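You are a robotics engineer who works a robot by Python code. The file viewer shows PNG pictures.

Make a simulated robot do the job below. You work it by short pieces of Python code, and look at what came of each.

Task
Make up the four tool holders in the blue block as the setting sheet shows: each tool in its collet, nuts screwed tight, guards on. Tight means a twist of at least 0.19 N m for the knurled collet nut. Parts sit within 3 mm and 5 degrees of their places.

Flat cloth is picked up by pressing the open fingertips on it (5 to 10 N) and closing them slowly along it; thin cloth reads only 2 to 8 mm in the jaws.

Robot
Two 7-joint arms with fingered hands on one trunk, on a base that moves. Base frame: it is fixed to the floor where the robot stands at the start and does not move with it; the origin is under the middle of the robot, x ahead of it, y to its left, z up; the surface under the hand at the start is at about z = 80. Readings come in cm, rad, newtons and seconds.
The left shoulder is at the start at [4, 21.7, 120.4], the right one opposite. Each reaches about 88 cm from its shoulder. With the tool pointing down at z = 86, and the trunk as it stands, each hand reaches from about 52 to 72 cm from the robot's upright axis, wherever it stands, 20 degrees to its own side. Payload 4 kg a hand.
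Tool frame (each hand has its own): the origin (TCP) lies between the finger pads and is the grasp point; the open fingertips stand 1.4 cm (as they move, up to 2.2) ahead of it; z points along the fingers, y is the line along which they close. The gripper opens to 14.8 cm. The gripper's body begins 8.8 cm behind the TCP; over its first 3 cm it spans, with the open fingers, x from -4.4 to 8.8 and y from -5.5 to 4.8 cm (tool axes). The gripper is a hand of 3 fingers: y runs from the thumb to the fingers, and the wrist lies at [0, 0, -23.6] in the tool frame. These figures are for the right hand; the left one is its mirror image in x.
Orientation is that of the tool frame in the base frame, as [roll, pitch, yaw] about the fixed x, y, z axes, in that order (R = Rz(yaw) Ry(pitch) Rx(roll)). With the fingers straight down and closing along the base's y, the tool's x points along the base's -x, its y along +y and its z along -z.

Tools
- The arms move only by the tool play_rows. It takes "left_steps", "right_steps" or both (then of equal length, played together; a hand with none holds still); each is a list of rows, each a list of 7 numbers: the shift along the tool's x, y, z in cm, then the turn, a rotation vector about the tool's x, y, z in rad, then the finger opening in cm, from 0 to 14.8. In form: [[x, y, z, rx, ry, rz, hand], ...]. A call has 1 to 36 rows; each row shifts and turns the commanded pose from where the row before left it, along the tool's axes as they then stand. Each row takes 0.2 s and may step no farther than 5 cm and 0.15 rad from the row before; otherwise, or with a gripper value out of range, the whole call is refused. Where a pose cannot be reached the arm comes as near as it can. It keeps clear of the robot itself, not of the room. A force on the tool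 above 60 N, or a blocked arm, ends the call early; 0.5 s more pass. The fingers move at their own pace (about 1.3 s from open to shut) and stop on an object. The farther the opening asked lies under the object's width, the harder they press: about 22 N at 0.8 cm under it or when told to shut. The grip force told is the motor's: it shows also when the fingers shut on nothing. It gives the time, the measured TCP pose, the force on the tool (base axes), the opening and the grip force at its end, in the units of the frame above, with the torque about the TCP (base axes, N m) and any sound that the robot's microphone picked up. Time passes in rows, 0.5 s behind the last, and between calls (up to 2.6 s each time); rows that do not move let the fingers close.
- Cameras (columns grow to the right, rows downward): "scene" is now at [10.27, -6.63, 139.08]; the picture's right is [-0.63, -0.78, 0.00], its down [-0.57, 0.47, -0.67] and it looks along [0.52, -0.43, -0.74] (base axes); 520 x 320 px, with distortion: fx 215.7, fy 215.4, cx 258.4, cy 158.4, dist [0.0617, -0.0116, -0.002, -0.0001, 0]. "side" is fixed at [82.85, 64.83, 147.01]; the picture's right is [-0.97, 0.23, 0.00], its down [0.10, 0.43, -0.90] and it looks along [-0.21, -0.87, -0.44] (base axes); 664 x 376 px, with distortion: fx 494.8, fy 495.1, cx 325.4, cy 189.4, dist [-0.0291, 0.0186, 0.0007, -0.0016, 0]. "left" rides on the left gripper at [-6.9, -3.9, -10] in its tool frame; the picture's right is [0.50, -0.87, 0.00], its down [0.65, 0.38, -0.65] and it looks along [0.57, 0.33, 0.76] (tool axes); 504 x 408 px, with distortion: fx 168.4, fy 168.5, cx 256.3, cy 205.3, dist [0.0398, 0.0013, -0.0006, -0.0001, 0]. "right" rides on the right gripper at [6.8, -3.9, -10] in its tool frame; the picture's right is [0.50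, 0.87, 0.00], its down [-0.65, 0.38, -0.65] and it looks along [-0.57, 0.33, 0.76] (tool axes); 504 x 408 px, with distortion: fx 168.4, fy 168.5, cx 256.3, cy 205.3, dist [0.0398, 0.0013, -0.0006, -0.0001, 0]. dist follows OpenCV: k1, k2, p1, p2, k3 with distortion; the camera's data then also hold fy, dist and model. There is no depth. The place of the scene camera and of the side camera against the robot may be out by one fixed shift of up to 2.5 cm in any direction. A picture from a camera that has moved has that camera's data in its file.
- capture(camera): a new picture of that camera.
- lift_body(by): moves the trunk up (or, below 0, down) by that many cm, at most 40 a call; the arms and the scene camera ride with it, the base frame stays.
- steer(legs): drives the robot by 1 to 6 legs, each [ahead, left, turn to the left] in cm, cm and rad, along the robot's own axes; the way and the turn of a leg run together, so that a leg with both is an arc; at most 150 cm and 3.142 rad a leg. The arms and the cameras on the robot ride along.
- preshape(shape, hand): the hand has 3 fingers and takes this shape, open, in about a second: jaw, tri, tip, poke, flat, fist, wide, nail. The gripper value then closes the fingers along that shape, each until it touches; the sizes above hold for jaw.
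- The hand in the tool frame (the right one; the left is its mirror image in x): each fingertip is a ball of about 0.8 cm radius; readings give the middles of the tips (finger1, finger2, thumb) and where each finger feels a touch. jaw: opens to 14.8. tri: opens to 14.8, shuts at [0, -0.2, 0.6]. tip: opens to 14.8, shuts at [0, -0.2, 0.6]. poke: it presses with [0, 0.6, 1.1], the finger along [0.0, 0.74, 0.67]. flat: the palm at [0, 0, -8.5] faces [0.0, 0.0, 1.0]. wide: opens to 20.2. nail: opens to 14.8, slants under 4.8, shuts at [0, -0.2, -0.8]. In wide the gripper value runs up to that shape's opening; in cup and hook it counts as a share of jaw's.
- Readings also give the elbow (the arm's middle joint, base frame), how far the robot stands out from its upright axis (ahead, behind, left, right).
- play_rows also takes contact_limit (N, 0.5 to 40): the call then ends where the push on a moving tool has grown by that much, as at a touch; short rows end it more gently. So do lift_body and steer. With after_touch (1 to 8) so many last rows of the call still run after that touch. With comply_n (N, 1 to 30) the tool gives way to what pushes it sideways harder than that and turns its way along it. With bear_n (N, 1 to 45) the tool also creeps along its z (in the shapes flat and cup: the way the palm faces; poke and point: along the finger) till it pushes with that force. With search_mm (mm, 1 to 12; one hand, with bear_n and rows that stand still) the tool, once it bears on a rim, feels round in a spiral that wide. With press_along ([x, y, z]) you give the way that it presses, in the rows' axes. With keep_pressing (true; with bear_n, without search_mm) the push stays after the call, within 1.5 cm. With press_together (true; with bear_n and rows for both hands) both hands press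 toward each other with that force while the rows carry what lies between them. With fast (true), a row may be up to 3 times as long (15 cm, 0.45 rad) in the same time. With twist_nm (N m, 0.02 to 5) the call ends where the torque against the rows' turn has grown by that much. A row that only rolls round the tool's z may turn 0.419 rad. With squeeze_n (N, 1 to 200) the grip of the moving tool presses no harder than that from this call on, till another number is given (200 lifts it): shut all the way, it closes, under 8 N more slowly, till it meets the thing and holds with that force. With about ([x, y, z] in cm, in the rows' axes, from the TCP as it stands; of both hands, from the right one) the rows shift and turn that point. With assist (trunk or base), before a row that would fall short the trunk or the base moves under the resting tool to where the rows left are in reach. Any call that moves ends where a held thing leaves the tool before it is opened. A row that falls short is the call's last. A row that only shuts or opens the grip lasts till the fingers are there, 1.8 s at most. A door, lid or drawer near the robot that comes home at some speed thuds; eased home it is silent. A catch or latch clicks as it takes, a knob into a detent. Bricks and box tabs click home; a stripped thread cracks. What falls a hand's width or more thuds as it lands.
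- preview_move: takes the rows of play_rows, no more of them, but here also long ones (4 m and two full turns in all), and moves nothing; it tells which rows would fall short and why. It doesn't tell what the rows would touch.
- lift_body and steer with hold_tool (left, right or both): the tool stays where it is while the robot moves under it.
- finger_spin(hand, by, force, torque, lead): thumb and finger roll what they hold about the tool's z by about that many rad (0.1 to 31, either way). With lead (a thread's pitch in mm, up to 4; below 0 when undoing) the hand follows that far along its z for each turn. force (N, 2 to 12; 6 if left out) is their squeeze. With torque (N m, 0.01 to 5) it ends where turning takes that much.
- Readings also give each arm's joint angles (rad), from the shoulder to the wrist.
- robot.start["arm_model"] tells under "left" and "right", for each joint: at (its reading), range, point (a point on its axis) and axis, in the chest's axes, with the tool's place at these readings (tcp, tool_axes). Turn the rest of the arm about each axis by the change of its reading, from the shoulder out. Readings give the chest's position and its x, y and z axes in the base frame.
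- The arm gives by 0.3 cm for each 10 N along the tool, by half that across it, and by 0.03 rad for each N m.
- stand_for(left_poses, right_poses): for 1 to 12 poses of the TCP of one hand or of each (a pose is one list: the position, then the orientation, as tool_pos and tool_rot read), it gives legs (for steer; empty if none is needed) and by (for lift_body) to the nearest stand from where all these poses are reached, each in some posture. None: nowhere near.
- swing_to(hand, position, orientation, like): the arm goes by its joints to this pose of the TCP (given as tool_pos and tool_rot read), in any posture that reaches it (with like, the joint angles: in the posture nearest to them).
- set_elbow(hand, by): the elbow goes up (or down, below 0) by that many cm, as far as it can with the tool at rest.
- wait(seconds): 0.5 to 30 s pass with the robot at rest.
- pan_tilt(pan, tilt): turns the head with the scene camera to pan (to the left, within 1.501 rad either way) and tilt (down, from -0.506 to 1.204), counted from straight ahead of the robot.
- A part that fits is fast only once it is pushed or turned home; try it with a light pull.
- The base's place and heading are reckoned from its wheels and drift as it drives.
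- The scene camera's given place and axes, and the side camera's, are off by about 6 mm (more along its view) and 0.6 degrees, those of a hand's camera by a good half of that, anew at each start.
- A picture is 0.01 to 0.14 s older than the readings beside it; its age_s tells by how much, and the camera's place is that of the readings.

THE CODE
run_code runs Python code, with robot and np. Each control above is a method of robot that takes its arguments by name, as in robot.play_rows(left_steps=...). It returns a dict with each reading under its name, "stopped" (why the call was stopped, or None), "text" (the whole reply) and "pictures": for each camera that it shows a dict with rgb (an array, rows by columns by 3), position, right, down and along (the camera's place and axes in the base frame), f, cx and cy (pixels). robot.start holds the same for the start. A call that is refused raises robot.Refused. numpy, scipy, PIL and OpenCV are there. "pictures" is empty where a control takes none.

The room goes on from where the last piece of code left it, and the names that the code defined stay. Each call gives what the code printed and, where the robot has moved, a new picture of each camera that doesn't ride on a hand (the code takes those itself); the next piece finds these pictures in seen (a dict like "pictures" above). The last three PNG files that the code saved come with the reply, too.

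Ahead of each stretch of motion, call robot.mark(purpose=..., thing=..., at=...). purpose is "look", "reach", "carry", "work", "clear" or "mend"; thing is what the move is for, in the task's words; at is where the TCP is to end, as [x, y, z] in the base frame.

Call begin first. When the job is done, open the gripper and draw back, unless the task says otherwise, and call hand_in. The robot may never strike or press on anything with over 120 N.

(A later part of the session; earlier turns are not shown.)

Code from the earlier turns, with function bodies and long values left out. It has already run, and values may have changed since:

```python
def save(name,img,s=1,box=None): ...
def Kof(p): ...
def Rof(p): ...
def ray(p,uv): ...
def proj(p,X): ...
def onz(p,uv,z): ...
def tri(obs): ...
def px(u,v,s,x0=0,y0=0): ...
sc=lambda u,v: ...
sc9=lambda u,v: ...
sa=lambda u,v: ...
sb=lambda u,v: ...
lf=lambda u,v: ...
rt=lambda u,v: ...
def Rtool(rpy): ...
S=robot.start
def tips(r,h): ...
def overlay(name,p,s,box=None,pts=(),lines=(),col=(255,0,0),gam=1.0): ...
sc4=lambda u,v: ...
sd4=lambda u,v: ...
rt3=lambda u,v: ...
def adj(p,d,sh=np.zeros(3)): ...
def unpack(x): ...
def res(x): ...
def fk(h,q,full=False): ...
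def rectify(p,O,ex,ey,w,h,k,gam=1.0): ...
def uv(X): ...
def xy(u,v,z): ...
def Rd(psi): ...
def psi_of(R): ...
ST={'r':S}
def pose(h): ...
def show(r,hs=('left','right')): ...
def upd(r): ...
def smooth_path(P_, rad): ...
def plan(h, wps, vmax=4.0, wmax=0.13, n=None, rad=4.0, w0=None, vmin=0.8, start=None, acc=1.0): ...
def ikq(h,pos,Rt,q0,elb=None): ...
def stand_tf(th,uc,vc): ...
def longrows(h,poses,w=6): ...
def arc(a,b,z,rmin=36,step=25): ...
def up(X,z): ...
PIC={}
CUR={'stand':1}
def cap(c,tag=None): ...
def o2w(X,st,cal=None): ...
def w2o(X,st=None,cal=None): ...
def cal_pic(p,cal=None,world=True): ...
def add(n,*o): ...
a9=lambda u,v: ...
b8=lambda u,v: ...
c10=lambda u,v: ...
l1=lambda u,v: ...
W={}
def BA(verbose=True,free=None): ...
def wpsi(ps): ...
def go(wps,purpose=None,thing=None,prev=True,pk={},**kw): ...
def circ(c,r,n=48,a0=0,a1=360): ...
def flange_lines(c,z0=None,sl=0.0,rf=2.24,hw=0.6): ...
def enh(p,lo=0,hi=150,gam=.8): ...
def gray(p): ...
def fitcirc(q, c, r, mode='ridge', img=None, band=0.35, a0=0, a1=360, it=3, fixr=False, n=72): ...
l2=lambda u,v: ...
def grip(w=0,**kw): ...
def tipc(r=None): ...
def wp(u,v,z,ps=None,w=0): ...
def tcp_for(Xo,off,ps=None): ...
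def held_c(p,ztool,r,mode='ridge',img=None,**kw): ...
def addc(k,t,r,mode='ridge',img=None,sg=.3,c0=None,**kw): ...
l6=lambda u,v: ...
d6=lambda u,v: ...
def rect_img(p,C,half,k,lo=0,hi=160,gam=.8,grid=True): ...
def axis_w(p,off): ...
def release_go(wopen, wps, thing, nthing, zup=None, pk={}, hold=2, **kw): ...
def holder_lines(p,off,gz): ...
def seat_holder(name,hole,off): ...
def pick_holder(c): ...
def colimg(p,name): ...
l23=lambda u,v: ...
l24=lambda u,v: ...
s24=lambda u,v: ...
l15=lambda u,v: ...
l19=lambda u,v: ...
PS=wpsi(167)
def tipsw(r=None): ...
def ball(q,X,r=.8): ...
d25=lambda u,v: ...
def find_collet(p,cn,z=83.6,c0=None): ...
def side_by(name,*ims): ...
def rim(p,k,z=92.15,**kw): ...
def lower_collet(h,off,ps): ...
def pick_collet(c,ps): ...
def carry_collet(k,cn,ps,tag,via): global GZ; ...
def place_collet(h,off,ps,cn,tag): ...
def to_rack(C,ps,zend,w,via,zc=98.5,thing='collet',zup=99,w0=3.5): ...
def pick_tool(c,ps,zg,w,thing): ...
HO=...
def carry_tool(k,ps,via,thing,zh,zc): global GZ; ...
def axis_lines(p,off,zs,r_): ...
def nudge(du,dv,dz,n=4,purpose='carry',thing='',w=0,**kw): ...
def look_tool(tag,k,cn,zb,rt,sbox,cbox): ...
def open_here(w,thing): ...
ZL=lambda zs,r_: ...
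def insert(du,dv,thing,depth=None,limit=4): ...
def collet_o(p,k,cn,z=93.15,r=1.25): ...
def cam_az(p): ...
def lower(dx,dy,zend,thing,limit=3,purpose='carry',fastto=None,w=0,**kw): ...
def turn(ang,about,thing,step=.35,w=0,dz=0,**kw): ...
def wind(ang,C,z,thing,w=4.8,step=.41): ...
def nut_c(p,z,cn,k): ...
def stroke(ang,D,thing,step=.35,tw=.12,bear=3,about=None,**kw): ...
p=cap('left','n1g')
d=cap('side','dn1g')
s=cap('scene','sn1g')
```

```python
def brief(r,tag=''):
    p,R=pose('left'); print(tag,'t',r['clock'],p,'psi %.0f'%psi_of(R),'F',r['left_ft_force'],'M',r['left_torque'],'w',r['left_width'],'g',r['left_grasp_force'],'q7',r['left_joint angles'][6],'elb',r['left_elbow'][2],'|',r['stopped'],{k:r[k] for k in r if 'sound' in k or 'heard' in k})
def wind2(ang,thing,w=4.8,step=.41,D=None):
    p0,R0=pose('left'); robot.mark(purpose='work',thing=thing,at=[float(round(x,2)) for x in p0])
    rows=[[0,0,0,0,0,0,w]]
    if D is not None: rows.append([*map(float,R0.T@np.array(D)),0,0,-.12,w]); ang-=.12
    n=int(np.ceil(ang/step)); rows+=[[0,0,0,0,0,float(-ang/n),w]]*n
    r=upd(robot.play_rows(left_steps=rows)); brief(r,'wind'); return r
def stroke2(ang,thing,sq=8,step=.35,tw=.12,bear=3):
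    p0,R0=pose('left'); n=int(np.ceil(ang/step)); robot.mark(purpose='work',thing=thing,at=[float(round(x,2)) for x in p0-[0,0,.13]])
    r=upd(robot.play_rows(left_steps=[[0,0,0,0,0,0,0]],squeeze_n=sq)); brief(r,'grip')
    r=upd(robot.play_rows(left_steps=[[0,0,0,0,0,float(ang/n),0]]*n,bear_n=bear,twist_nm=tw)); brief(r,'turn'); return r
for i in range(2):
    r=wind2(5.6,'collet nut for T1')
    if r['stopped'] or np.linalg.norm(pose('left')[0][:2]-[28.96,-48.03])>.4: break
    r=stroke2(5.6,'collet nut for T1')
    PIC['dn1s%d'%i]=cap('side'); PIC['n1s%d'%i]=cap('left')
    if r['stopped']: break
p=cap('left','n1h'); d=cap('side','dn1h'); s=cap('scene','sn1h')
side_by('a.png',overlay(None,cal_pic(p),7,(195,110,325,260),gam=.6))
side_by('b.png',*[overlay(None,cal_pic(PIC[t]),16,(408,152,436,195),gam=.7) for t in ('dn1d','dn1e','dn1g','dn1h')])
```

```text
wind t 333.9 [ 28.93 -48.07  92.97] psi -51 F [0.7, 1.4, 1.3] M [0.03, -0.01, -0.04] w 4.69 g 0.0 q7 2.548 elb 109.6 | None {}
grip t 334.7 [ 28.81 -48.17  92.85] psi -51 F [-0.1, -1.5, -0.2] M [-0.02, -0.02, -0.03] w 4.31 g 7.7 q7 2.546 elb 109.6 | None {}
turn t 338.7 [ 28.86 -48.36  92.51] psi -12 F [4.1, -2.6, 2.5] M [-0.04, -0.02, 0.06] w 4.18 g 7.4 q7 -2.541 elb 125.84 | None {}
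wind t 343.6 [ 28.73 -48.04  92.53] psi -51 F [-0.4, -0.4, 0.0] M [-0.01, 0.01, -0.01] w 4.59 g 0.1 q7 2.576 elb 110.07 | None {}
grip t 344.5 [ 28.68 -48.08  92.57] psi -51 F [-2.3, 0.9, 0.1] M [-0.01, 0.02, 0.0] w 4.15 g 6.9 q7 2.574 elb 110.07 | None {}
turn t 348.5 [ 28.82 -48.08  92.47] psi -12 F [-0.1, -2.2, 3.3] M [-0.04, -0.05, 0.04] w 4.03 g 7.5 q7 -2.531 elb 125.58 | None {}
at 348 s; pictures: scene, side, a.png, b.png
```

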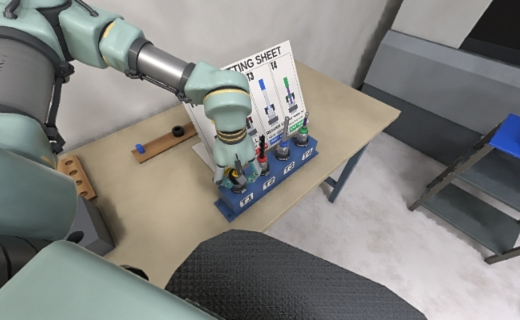

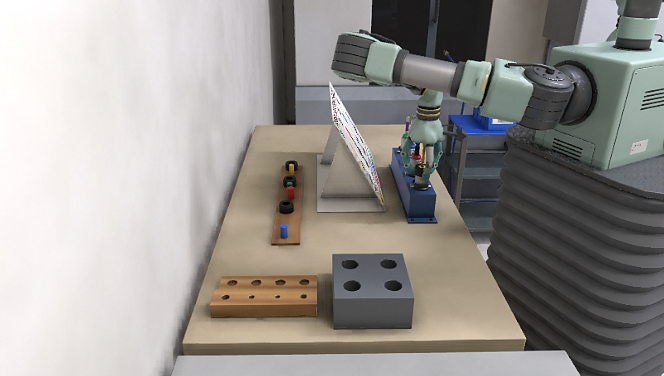

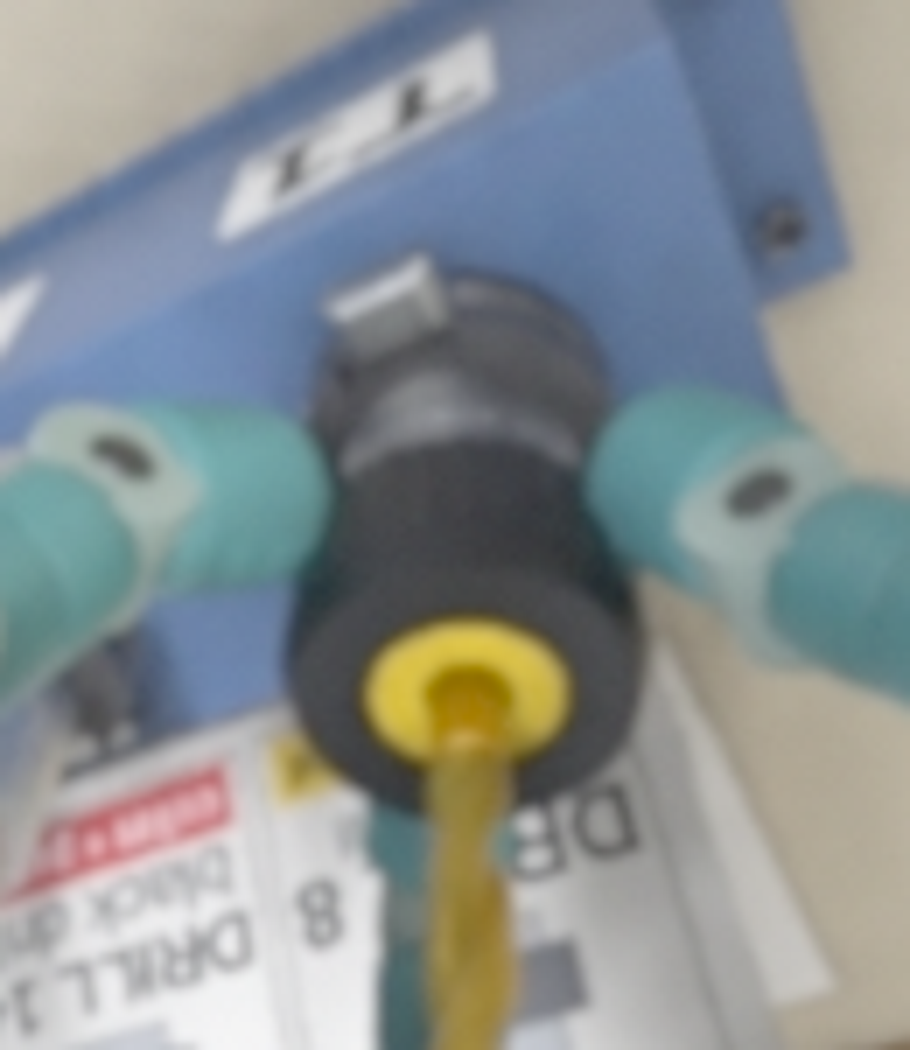

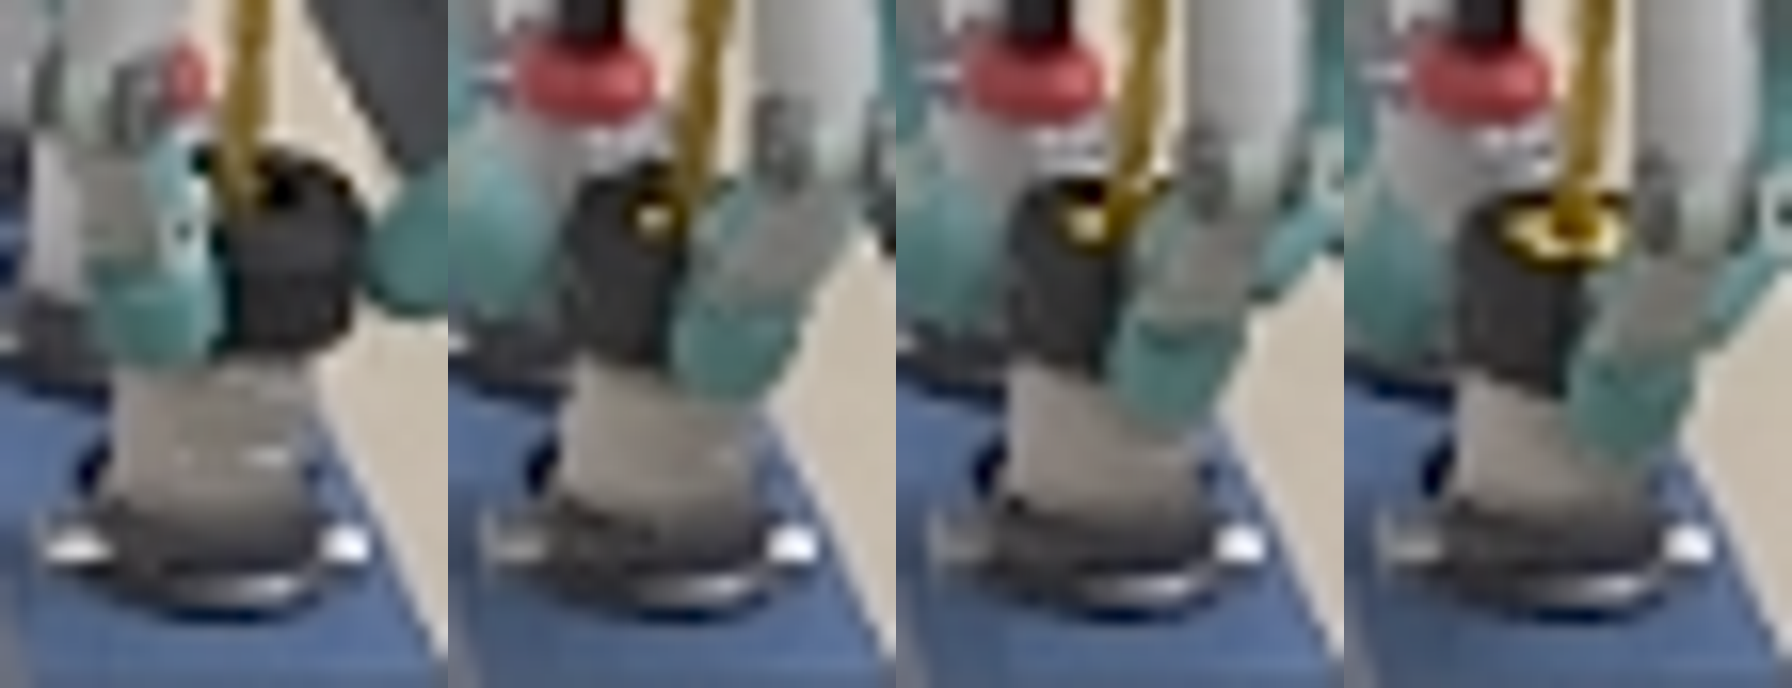

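```python
r=wind2(5.6,'collet nut for T1',D=(.22,0,.3))
if not r['stopped']:
    r=stroke2(5.6,'collet nut for T1'); print(r['text'][:300])
p=cap('left','n1i'); d=cap('side','dn1i'); s=cap('scene','sn1i')
side_by('a.png',overlay(None,cal_pic(p),7,(195,110,325,260),gam=.6))
side_by('b.png',*[overlay(None,cal_pic(PIC[t]),16,(408,152,436,195),gam=.7) for t in ('dn1d','dn1g','dn1h','dn1i')])
```

```text
wind t 352.7 [ 29.01 -48.05  92.63] psi -51 F [-1.1, -0.3, -0.2] M [0.01, 0.01, 0.01] w 4.97 g 0.1 q7 2.562 elb 109.89 | None {}
grip t 354.4 [ 29.01 -48.04  92.61] psi -51 F [-0.4, 0.2, 0.3] M [-0.03, -0.02, 0.01] w 3.91 g 6.6 q7 2.56 elb 109.89 | None {}
turn t 358.1 [ 29.24 -48.02  92.33] psi 39 F [3.2, 0.7, 0.9] M [-0.04, 0.02, 0.0] w 3.89 g 7.7 q7 -1.7 elb 123.25 | stopped in row 16 (left hand): the torque grew by the amount asked; the commanded pose is now the measured one {}
clock: 358.1
left_tool_pos: [29.24, -48.02, 92.33]
left_tool_rot: [-3.14, -0.006, 0.68]
left_ft_force: [3.2, 0.7, 0.9]
left_torque: [-0.04, 0.02, 0.0]
left_width: 3.89
left_grasp_force: 7.7
left_shape: jaw
left_fingertips: [[-2.5, 1.16, 0.62], [2.1, 1.47, 0.49], [0.0, -2.64, 0.54]]
left_touch: [[-2.
at 358 s; pictures: scene, side, a.png, b.png
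```

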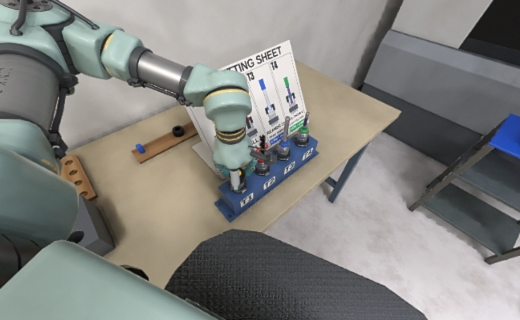

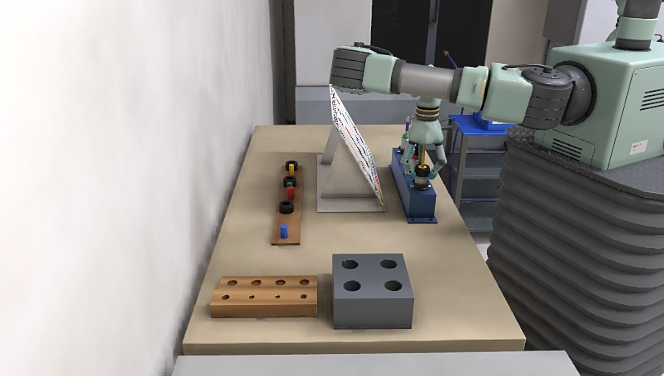

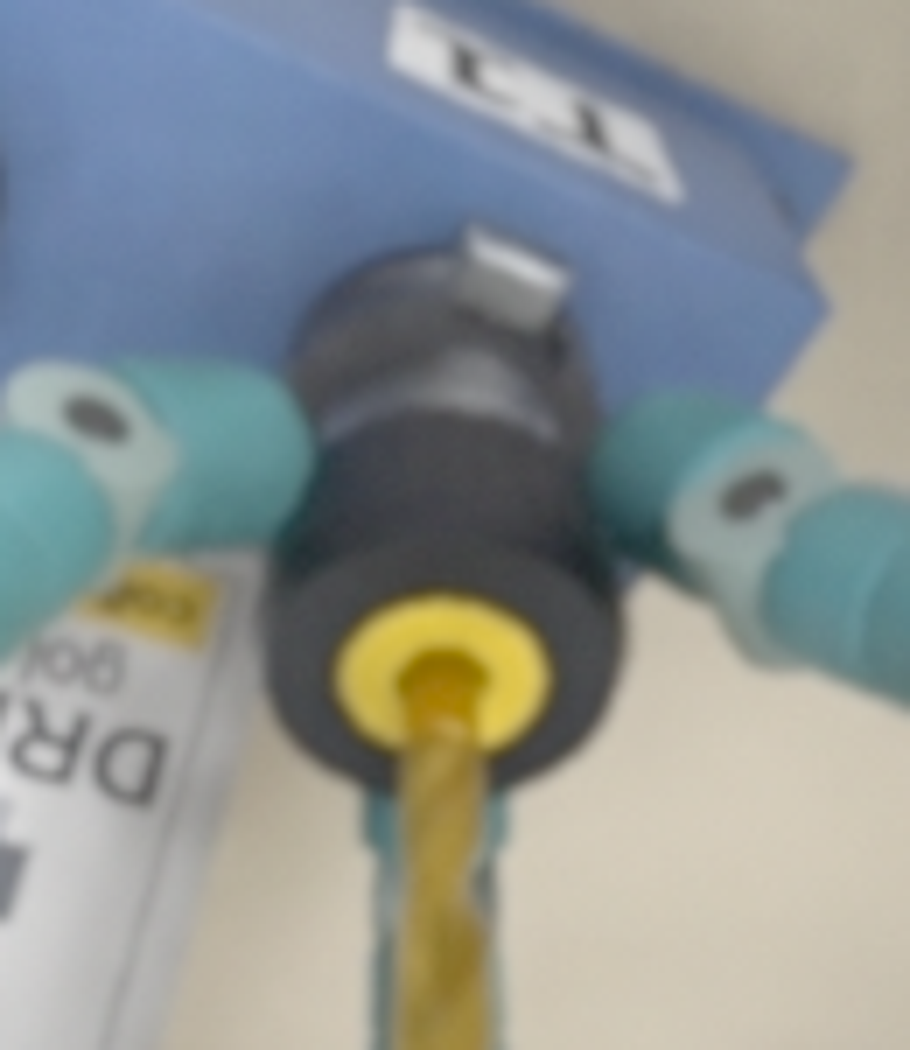

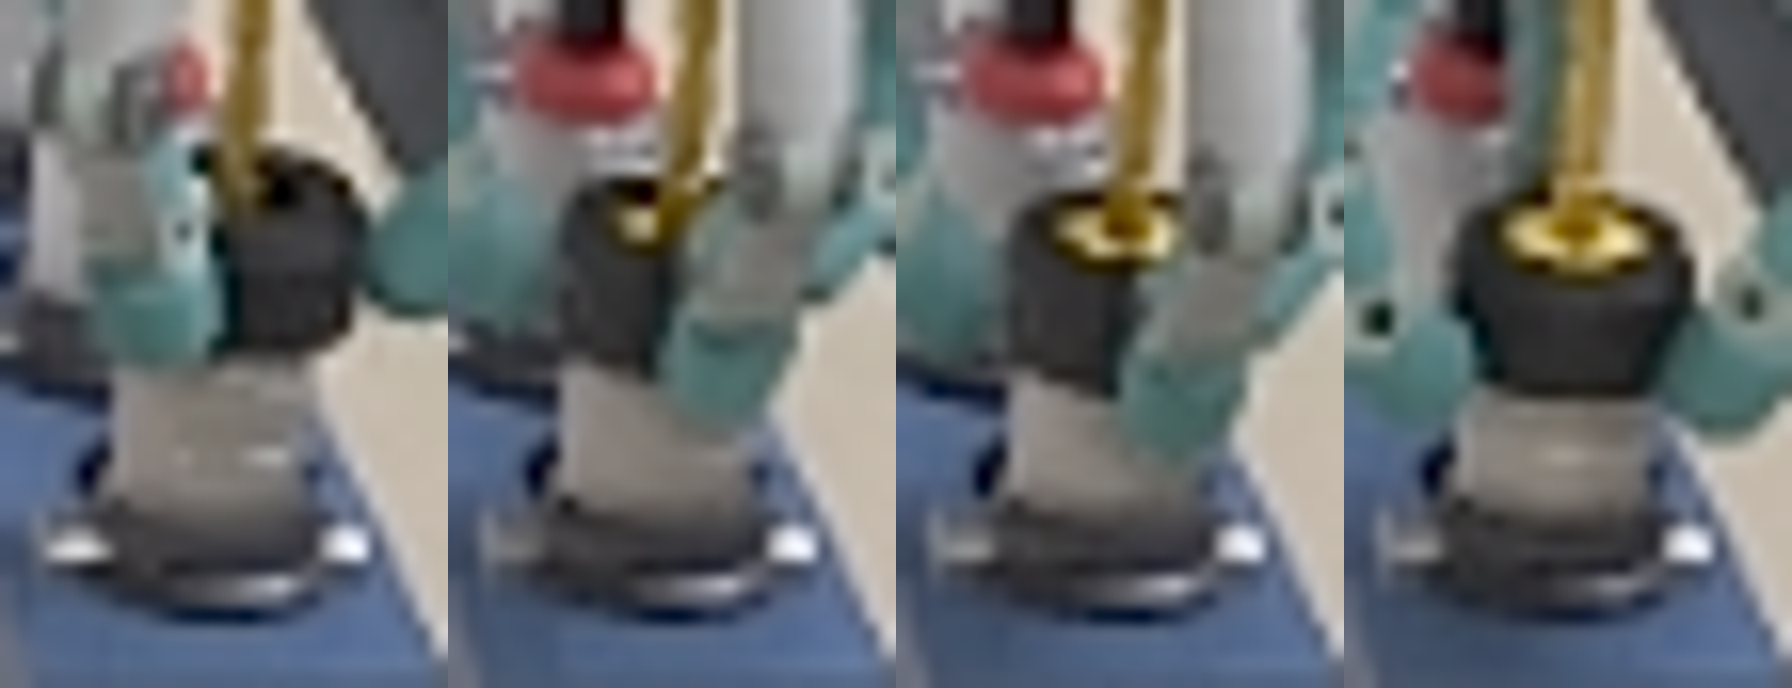

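```python
def tighten(thing,ang=1.0,step=.05,tw=.30,sq=20):
    p0,R0=pose('left'); n=int(round(ang/step)); robot.mark(purpose='work',thing=thing,at=[float(round(x,2)) for x in p0])
    r=upd(robot.play_rows(left_steps=[[0,0,0,0,0,0,0]],squeeze_n=sq)); brief(r,'squeeze'); p0,R0=pose('left')
    r=upd(robot.play_rows(left_steps=[[0,0,0,0,0,step,0]]*n,twist_nm=tw)); brief(r,'tighten'); print('turned deg',psi_of(R0)-psi_of(pose('left')[1]),r['left_fingertips']); return r
r=tighten('collet nut for T1')
print({k:v for k,v in r.items() if k not in S})
p=cap('left','n1j'); d=cap('side','dn1j')
side_by('a.png',overlay(None,cal_pic(PIC['n1i']),6,(195,110,325,260),gam=.6),overlay(None,cal_pic(p),6,(195,110,325,260),gam=.6))
side_by('b.png',*[overlay(None,cal_pic(PIC[t]),16,(408,142,436,195),gam=.7) for t in ('dn1i','dn1j')])
```

```text
squeeze t 358.6 [ 29.2  -48.01  92.31] psi 40 F [2.2, 1.5, 0.3] M [0.0, -0.01, -0.02] w 3.85 g 19.6 q7 -1.674 elb 123.01 | None {}
tighten t 360.4 [ 29.03 -48.09  92.36] psi 27 F [-0.1, -0.9, -0.6] M [0.03, 0.02, 0.31] w 3.85 g 20.0 q7 -1.895 elb 123.93 | stopped in row 6 (left hand): the torque grew by the amount asked; the commanded pose is now the measured one {}
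turned deg 13.46450818557435 [[-2.08, 1.36, 0.47], [2.38, 1.04, 0.46], [0.0, -2.64, 0.54]]
{'left_touch': [[-1.67, 1.17, 0.49], [1.95, 0.85, 0.48], [0.08, -2.1, 0.5]], "left joints allow a turn about the tool's z of": [1.222, -5.585], 'stopped in row 6 (left hand)': 'the torque grew by the amount asked; the commanded pose is now the measured one'}
at 360 s; pictures: scene, side, a.png, b.png
```

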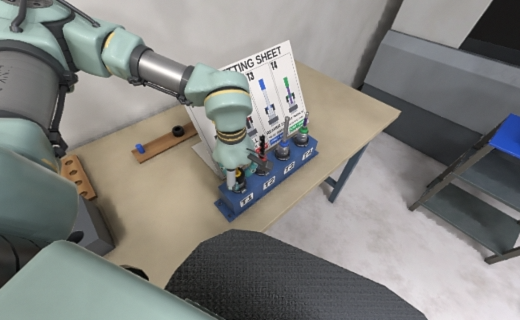

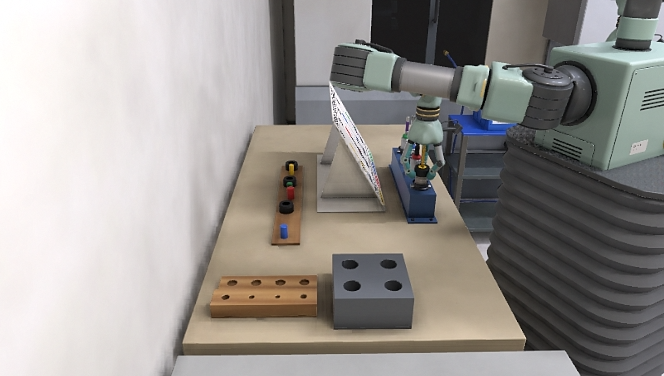

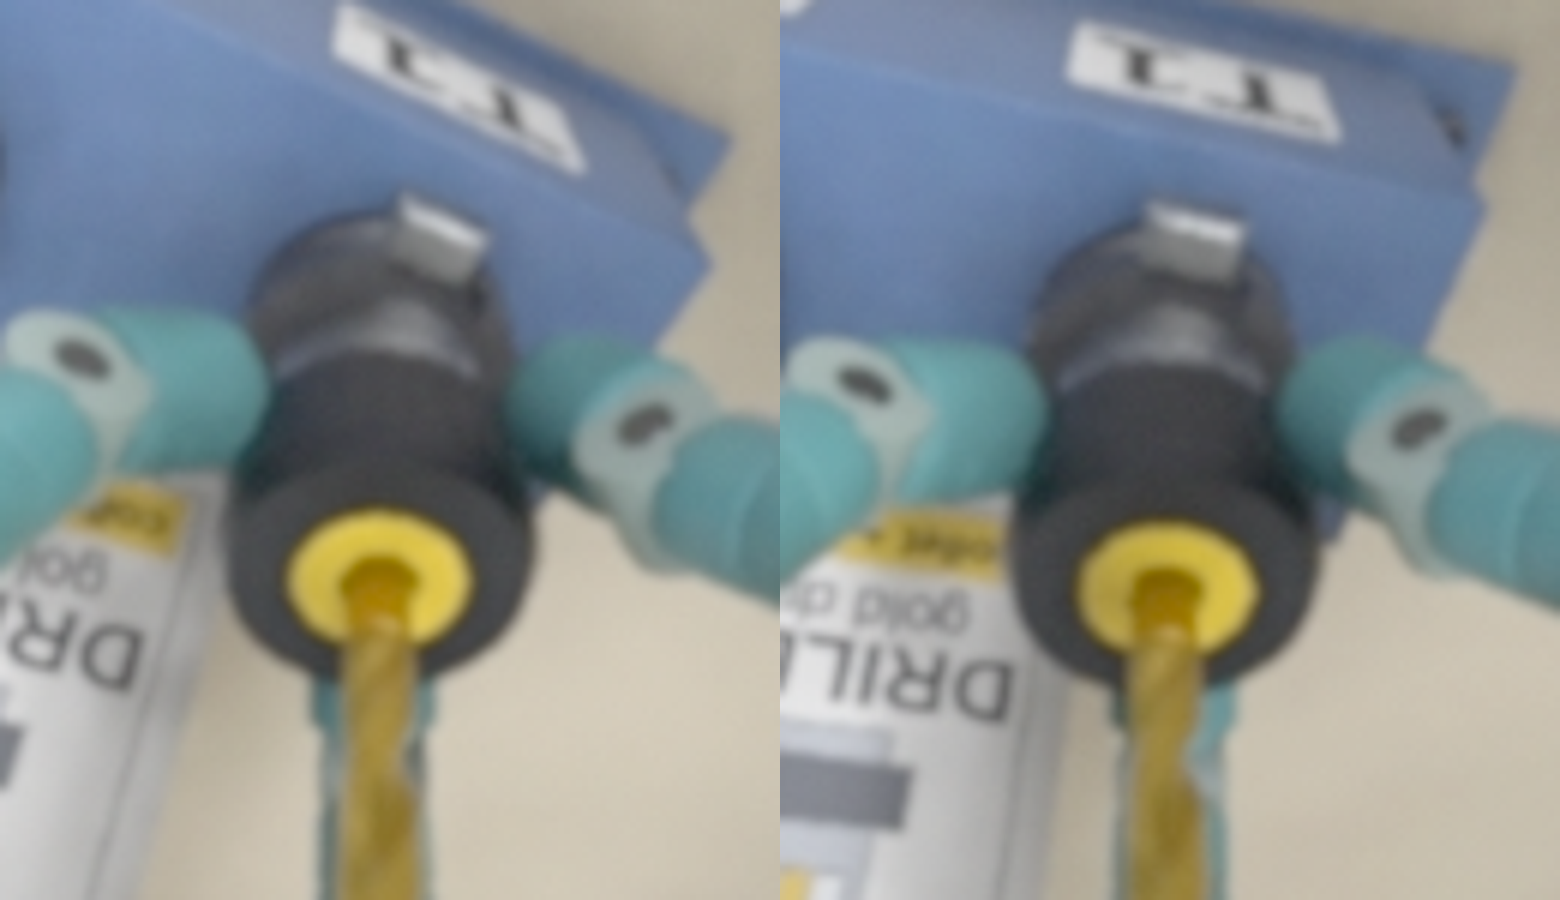

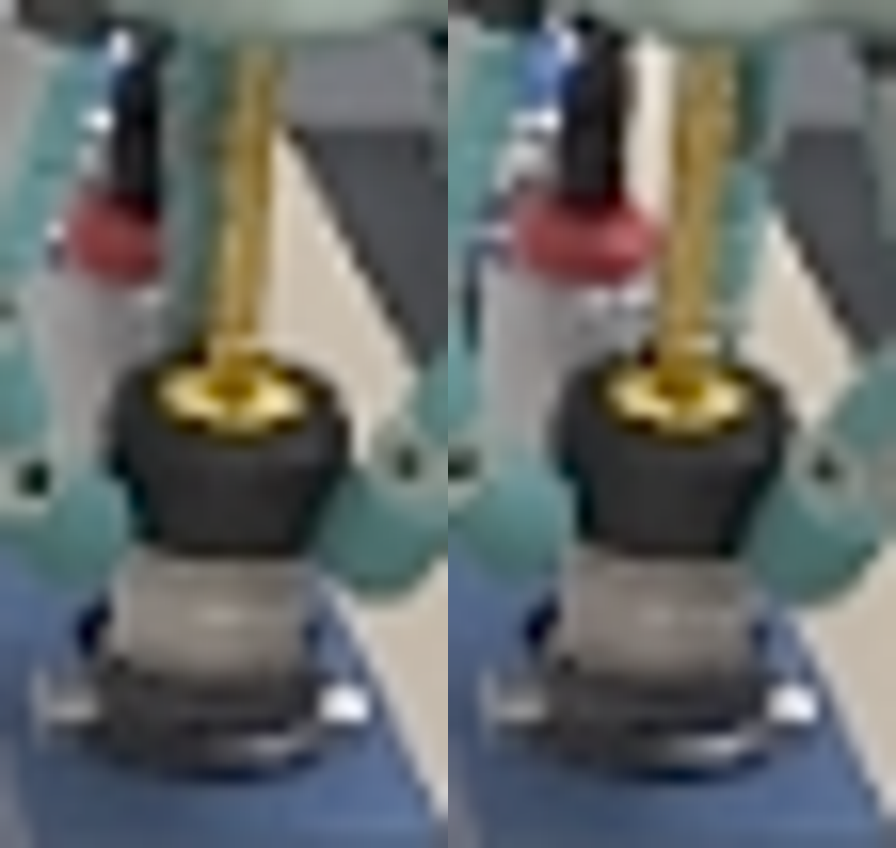

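```python
def chest():
    r=ST['r']; return np.array(r['chest position']),np.array(r['chest axes']).T
def arm_pts(q):
    c,Rc=chest(); pos,Rt,ps,ax=fk('left',q,True); return np.array([uv(o2w(c+Rc@x,CUR['stand'])) for x in list(ps)+[pos]])
print(arm_pts(np.array(ST['r']['left_joint angles'])).round(1), uv(o2w(pose('left')[0],2)), uv(o2w(ST['r']['left_elbow'],2)))
def sheet_d(P):
    # distance of table-frame points to the sheet's slab
    A=np.array([20.1,80.]);B=np.array([35.1,106.]); P=np.atleast_2d(P); X=P[:,[0,2]]; t=np.clip((X-A)@(B-A)/((B-A)@(B-A)),0,1)
    d1=np.linalg.norm(X-A-t[:,None]*(B-A),axis=1); d2=np.maximum(0,np.maximum(P[:,1]+38.4,-80.2-P[:,1])); return np.hypot(d1,d2)
def arm_at(u,v,z,ps,elb,q0=None):
    c,Rc=chest(); X=w2o(xy(u,v,z)); q0=np.array(ST['r']['left_joint angles']) if q0 is None else np.array(q0)
    q,e=ikq('left',Rc.T@(X-c),Rc.T@Rd(ps),q0,elb=elb-c[2]); P=arm_pts(q)
    seg=lambda a,b:a+np.linspace(0,1,30)[:,None]*(b-a)
    print((u,v,z),'err %.2f'%e,'q',q.round(2),'elbow',P[3].round(1),'wrist',P[5].round(1),'d upper %.1f fore %.1f hand %.1f'%(sheet_d(seg(P[1],P[3])).min(),sheet_d(seg(P[3],P[5])).min(),sheet_d(seg(P[5],P[7])).min())); return q
for e in (108,113,120): arm_at(47.7,-38.1,82.4,PS,e,[0.97,1.2,-1.18,1.25,-2.2,1.6,-.9])
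for e in (108,113,120): arm_at(46.4,-29.6,82.4,PS,e,[0.97,1.2,-1.18,1.25,-2.2,1.6,-.9])
```

```text
[[ -9.6 -11.6 120.6]
 [ -3.3  -8.5 120.6]
 [  7.2 -11.3 121.8]
 [ 31.1 -20.7 123.8]
 [ 25.9 -28.  121.1]
 [ 11.  -38.5 116. ]
 [ 11.  -38.5 110.5]
 [ 11.1 -38.5  92.4]] [ 11.039 -38.812  92.36 ] [ 30.979 -20.703 123.93 ]
(47.7, -38.1, 82.4) err 0.00 q [ 1.    0.89 -0.88  0.89 -2.56  1.84 -1.16] elbow [ 30.4 -16.3 108.7] wrist [ 47.7 -38.1 106. ] d upper 22.7 fore 10.1 hand 12.6
(47.7, -38.1, 82.4) err 0.00 q [ 1.21  0.94 -1.41  0.89 -2.13  1.6  -1.01] elbow [ 31.6 -16.3 112.6] wrist [ 47.7 -38.1 106. ] d upper 23.4 fore 10.5 hand 12.6
(47.7, -38.1, 82.4) err 0.00 q [ 1.54  0.9  -2.18  0.89 -1.5   1.27 -0.94] elbow [ 31.8 -18.6 118. ] wrist [ 47.7 -38.1 106. ] d upper 23.4 fore 10.5 hand 12.6
(46.4, -29.6, 82.4) err 0.00 q [ 0.71  1.12 -0.72  1.24 -2.48  1.83 -1.06] elbow [ 31.2  -6.3 108.6] wrist [ 46.4 -29.6 106. ] d upper 32.4 fore 14.3 hand 14.3
(46.4, -29.6, 82.4) err 0.00 q [ 1.01  1.2  -1.23  1.24 -2.17  1.59 -0.91] elbow [ 32.4  -6.4 112.9] wrist [ 46.4 -29.6 106. ] d upper 32.8 fore 14.3 hand 14.3
(46.4, -29.6, 82.4) err 0.00 q [ 1.53  1.18 -2.05  1.24 -1.76  1.27 -0.8 ] elbow [ 33.2  -8.4 118.6] wrist [ 46.4 -29.6 106. ] d upper 32.6 fore 14.3 hand 14.3
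at 360 s; pictures: none, as the robot has not moved
```

```python
open_here(5.0,'collet nut for T1')
p0,R0=pose('left'); ps0=psi_of(R0); n2=uv(W['nut2'])
wps=[(p0[0],p0[1],104.5,ps0+5,5),wp(22,-30.5,104.5,ps0+45,5.5),wp(40,-27,99,ps0+95,6),wp(48.3,-32.5,93,PS-12,6),wp(n2[0],n2[1]-.1,89.5,PS,6),wp(n2[0],n2[1]-.1,86.8,PS,6)]
r=go(wps,'reach','collet nut for T2',pk=dict(vmax=4,rad=3.0,w0=5))
if r:
    p=cap('left','n2a'); d=cap('side','dn2a')
    c=addc('nut2','n2a',1.02,'out',band=.5); print(w2o(c))
    Ls=[circ(c,1.02),circ(c-[0,0,2.2],2.0)]
    side_by('a.png',overlay(None,cal_pic(p),2,None,gam=.8),overlay(None,cal_pic(p),7,(200,120,320,240),gam=.6,lines=Ls))
    side_by('b.png',overlay(None,cal_pic(d),7,(240,100,350,235),gam=.8))
```

```text
open [29.02, -48.07, 92.36] 5.02 [0.2, 1.0, 0.2]
25 rows
t 368.1 stopped: None
left pos [64.55, -57.33, 86.6] psi 164.1 tilt [-0.36  0.01] F [0.0, 0.1, -0.2] M [0.04, 0.02, 0.0] w 5.83 g 0.0
   q [1.517, 0.986, -1.887, 0.976, -1.815, 1.492, -0.935] elbow [55.81, -31.86, 118.75] tips [[-3.28, 1.85, 0.64], [3.1, 1.88, 0.62], [0.06, -3.78, 0.58]]
   left joints allow a turn about the tool's z of : [2.094, -4.014]
nut2 n2a [ 47.68 -38.16  82.65] 1.023 0.002 72
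[ 64.49  -57.329  82.654]
at 368 s; pictures: scene, side, a.png, b.png
```

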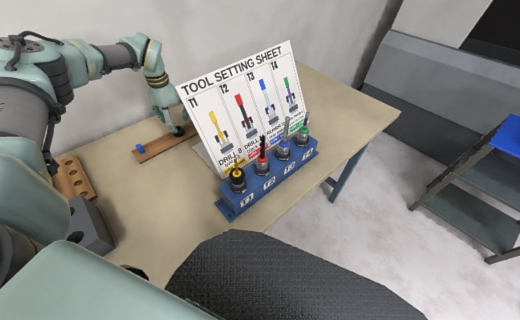

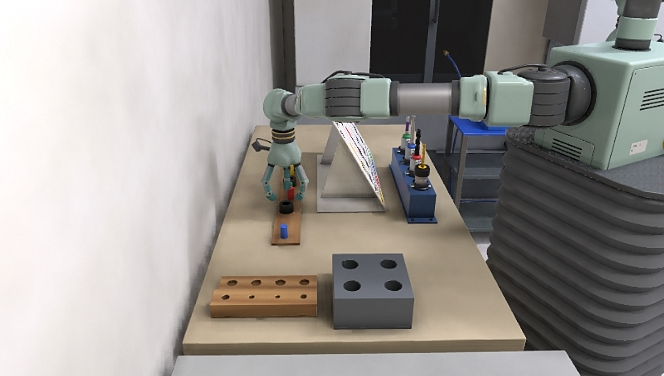

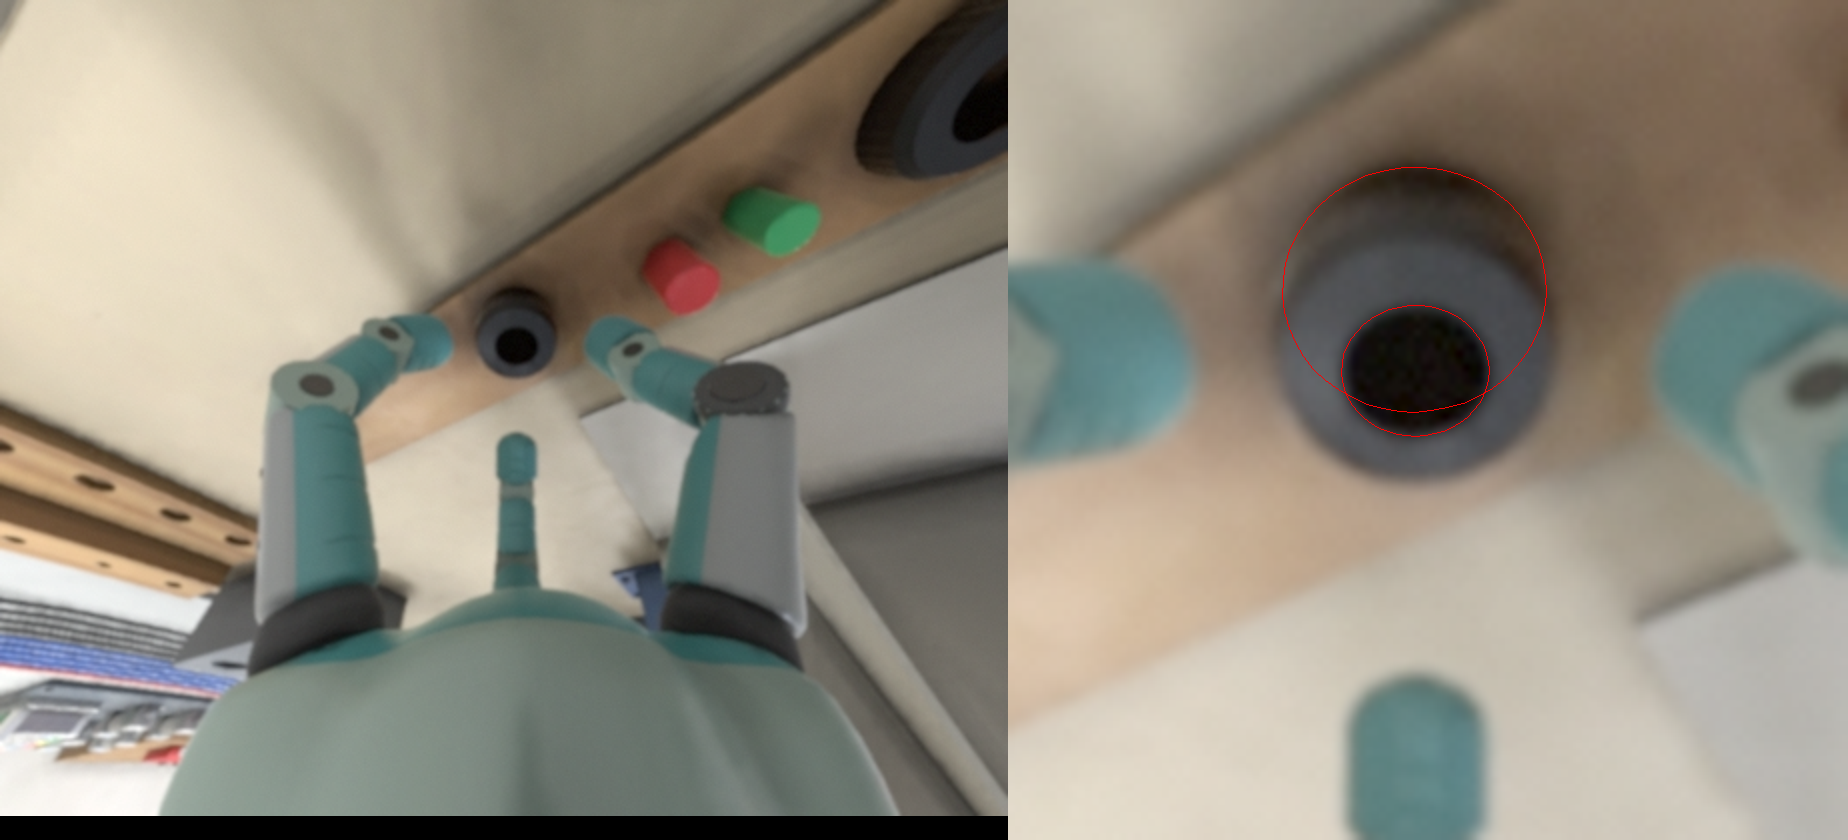

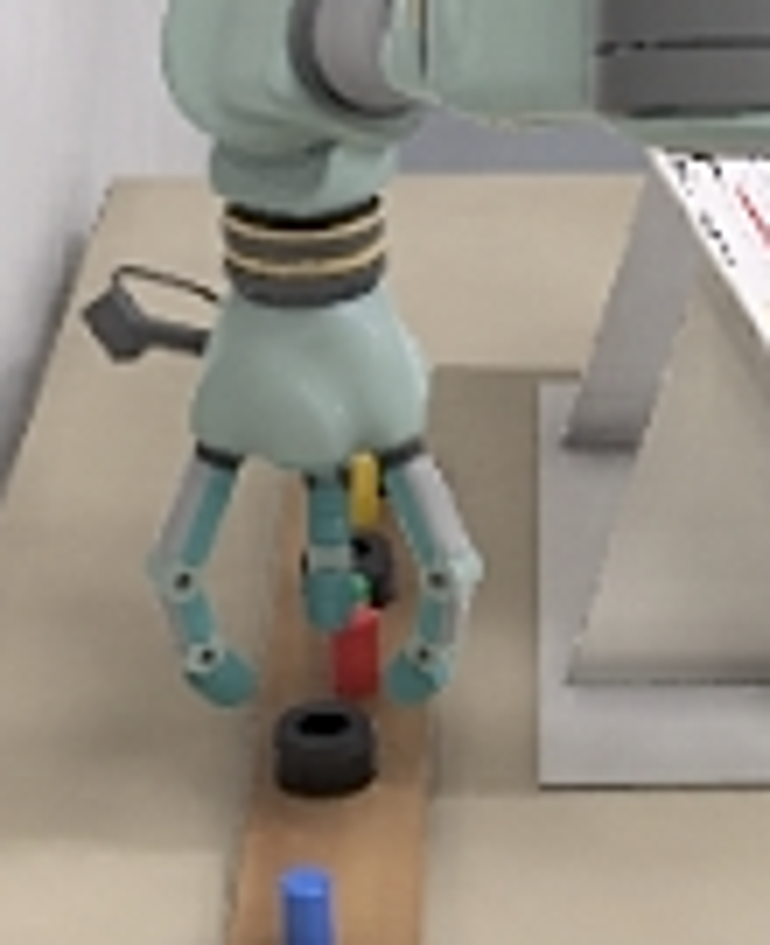

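```python
X=w2o(c)
r=go([(X[0],X[1],85,PS,5.6),(X[0],X[1],82.45,PS,5.1)],'reach','collet nut for T2',pk=dict(vmax=1.2,vmin=.4,acc=.4,rad=1,w0=5.9))
r=grip(0,squeeze_n=12); GN=pose('left')[0][2]
print(tipc())
p=cap('left','n2b'); d=cap('side','dn2b')
print(held_c(p,pose('left')[0][2]-82.65,1.02,'out'))
side_by('a.png',overlay(None,cal_pic(p),2),overlay(None,cal_pic(d),14,(260,170,320,230),gam=.7))
```

```text
6 rows
t 369.8 stopped: None
left pos [64.48, -57.72, 82.5] psi 163.5 tilt [-0.09 -0.31] F [1.1, 0.2, 0.2] M [-0.01, -0.02, 0.02] w 5.01 g 0.1
   q [1.41, 0.944, -1.855, 0.897, -1.775, 1.401, -0.946] elbow [55.03, -32.66, 116.18] tips [[-2.92, 1.67, 0.61], [2.95, 1.76, 0.63], [-0.04, -3.37, 0.58]]
   left joints allow a turn about the tool's z of : [1.92, -4.014]
t 371.2 stopped: None
left pos [64.49, -57.73, 82.47] psi 163.5 tilt [-0.09 -0.31] F [0.6, -0.2, -0.3] M [-0.01, 0.01, -0.01] w 3.61 g 9.5
   q [1.41, 0.944, -1.854, 0.897, -1.775, 1.4, -0.946] elbow [55.03, -32.66, 116.18] tips [[-2.35, 1.34, 0.54], [2.35, 1.3, 0.59], [0.06, -2.5, 0.66]]
   left_mean force : [-0.05, 0.06, 0.11]
   left_touch : [[-1.81, 1.1, 0.63], [1.9, 0.97, 0.53], [-0.01, -1.94, 0.54]]
   right_mean force : [0.05, 0.06, 0.13]
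   left joints allow a turn about the tool's z of : [1.92, -4.014]
(array([-0.01 ,  0.132]), np.float64(2.6331961728865534), np.float64(0.5966666666666667))
(array([ 0.01,  0.32, -0.18]), np.float64(1.021), 0.016, 72)
at 371 s; pictures: scene, side, a.png
```

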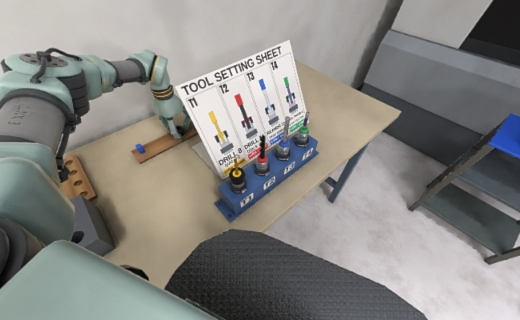

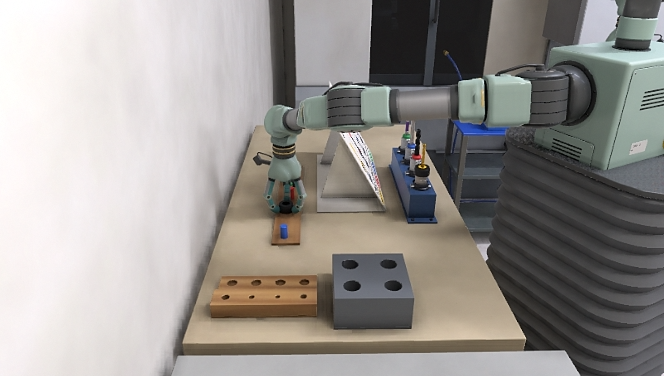

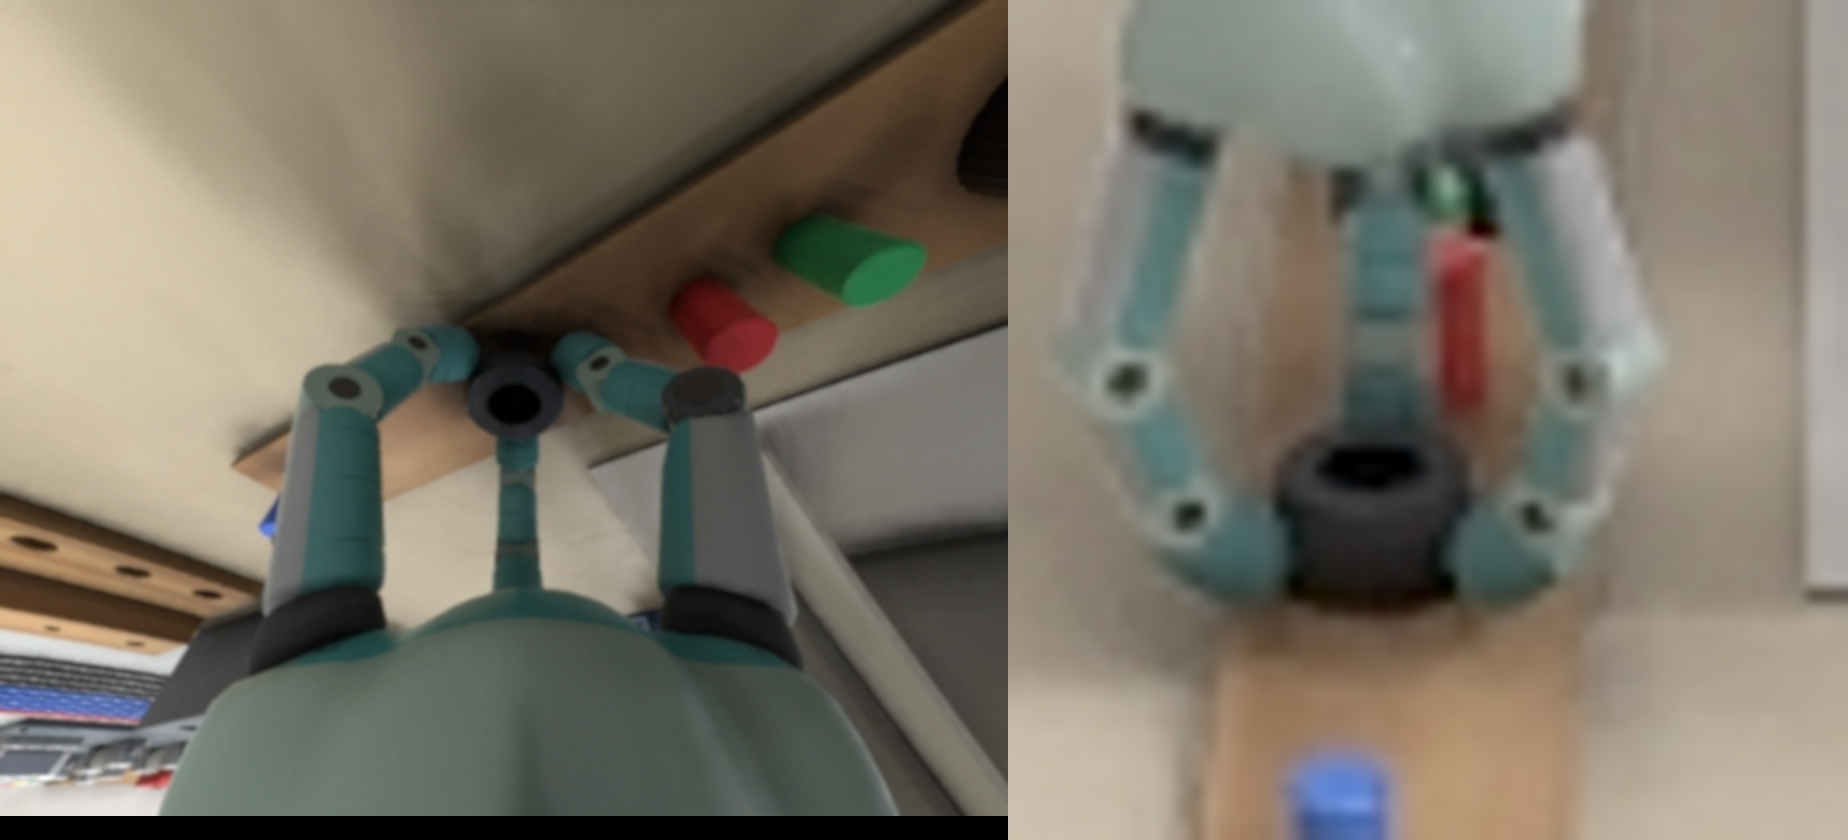

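```python
pp=PIC['n2a']; C=cal_pic(pp)['position']; dq=cal_pic(PIC['dn2a'])
for uvp in (px(125,362,7,240,100),px(200,354,7,240,100)):
    o,dd=ray(dq,uvp); t=((C[:2]-o[:2])@dd[:2])/(dd[:2]@dd[:2]); print('cam bottom',(o+t*dd-o2w(pp['tp'],2)).round(2),'optical',(C-o2w(pp['tp'],2)).round(2))
p0,_=pose('left'); PW=PS+154
off=np.array([0,.22]); T=tcp_for(HO['T2'],off,PW)
wps=[(p0[0],p0[1],89,PS,0),wp(48.3,-32.5,93.5,PS+12,0),wp(40,-27,100,PS+45,0),wp(22,-31,106,PS+95,0),(T[0],T[1],106.8,PW-5,0),(T[0],T[1],104.2,PW,0)]
r=go(wps,'carry','collet nut for T2',pk=dict(vmax=3.6,rad=3.0,vmin=.5,acc=.8))
if r:
    p=cap('left','n2c'); d=cap('side','dn2c'); s=cap('scene','sn2c'); az=cam_az(p)
    print(tipc(), held_c(p,GN-82.65,1.86,'out',a0=az+100,a1=az+260), held_c(p,GN-80.45,1.95,'out',a0=az-35,a1=az+35,fixr=True), T)
    c=collet_o(p,'T2','red')
    side_by('a.png',overlay(None,cal_pic(p),7,(195,110,325,260),gam=.6))
    side_by('b.png',overlay(None,cal_pic(d),12,(390,100,445,185),gam=.7),overlay(None,cal_pic(s),12,(230,100,300,190),gam=.7))
```

```text
cam bottom [ 6.33 -5.63  9.62] optical [ 6.19 -5.61 10.4 ]
cam bottom [ 3.46 -5.33  9.8 ] optical [ 6.19 -5.61 10.4 ]
27 rows
t 377.9 stopped: None
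left pos [26.77, -56.17, 103.99] psi -42.2 tilt [0.47 0.09] F [-0.5, 0.0, 0.0] M [-0.01, 0.05, 0.02] w 3.61 g 11.4
   q [1.696, 0.703, -1.511, 1.967, -2.124, 2.053, 2.803] elbow [49.69, -40.08, 124.73] tips [[-2.3, 1.35, 0.56], [2.34, 1.42, 0.62], [0.02, -2.39, 0.51]]
   left_touch : [[-1.88, 1.19, 0.59], [1.93, 1.11, 0.64], [-0.05, -1.91, 0.39]]
   left joints allow a turn about the tool's z of : [5.934, -0.698]
(array([0.038, 0.211]), np.float64(2.600623269460138), np.float64(0.5633333333333334)) (array([-0.01,  0.39, -0.18]), np.float64(1.879), 0.015, 72) (array([-0.1 ,  0.35,  2.02]), np.float64(1.95), 0.017, 72) [ 26.948 -55.987  93.15 ]
collet T2 [ 26.59 -56.29  93.15] HO [ 26.8  -56.15  93.15] 1.304 0.021 72
at 378 s; pictures: scene, side, a.png, b.png
```

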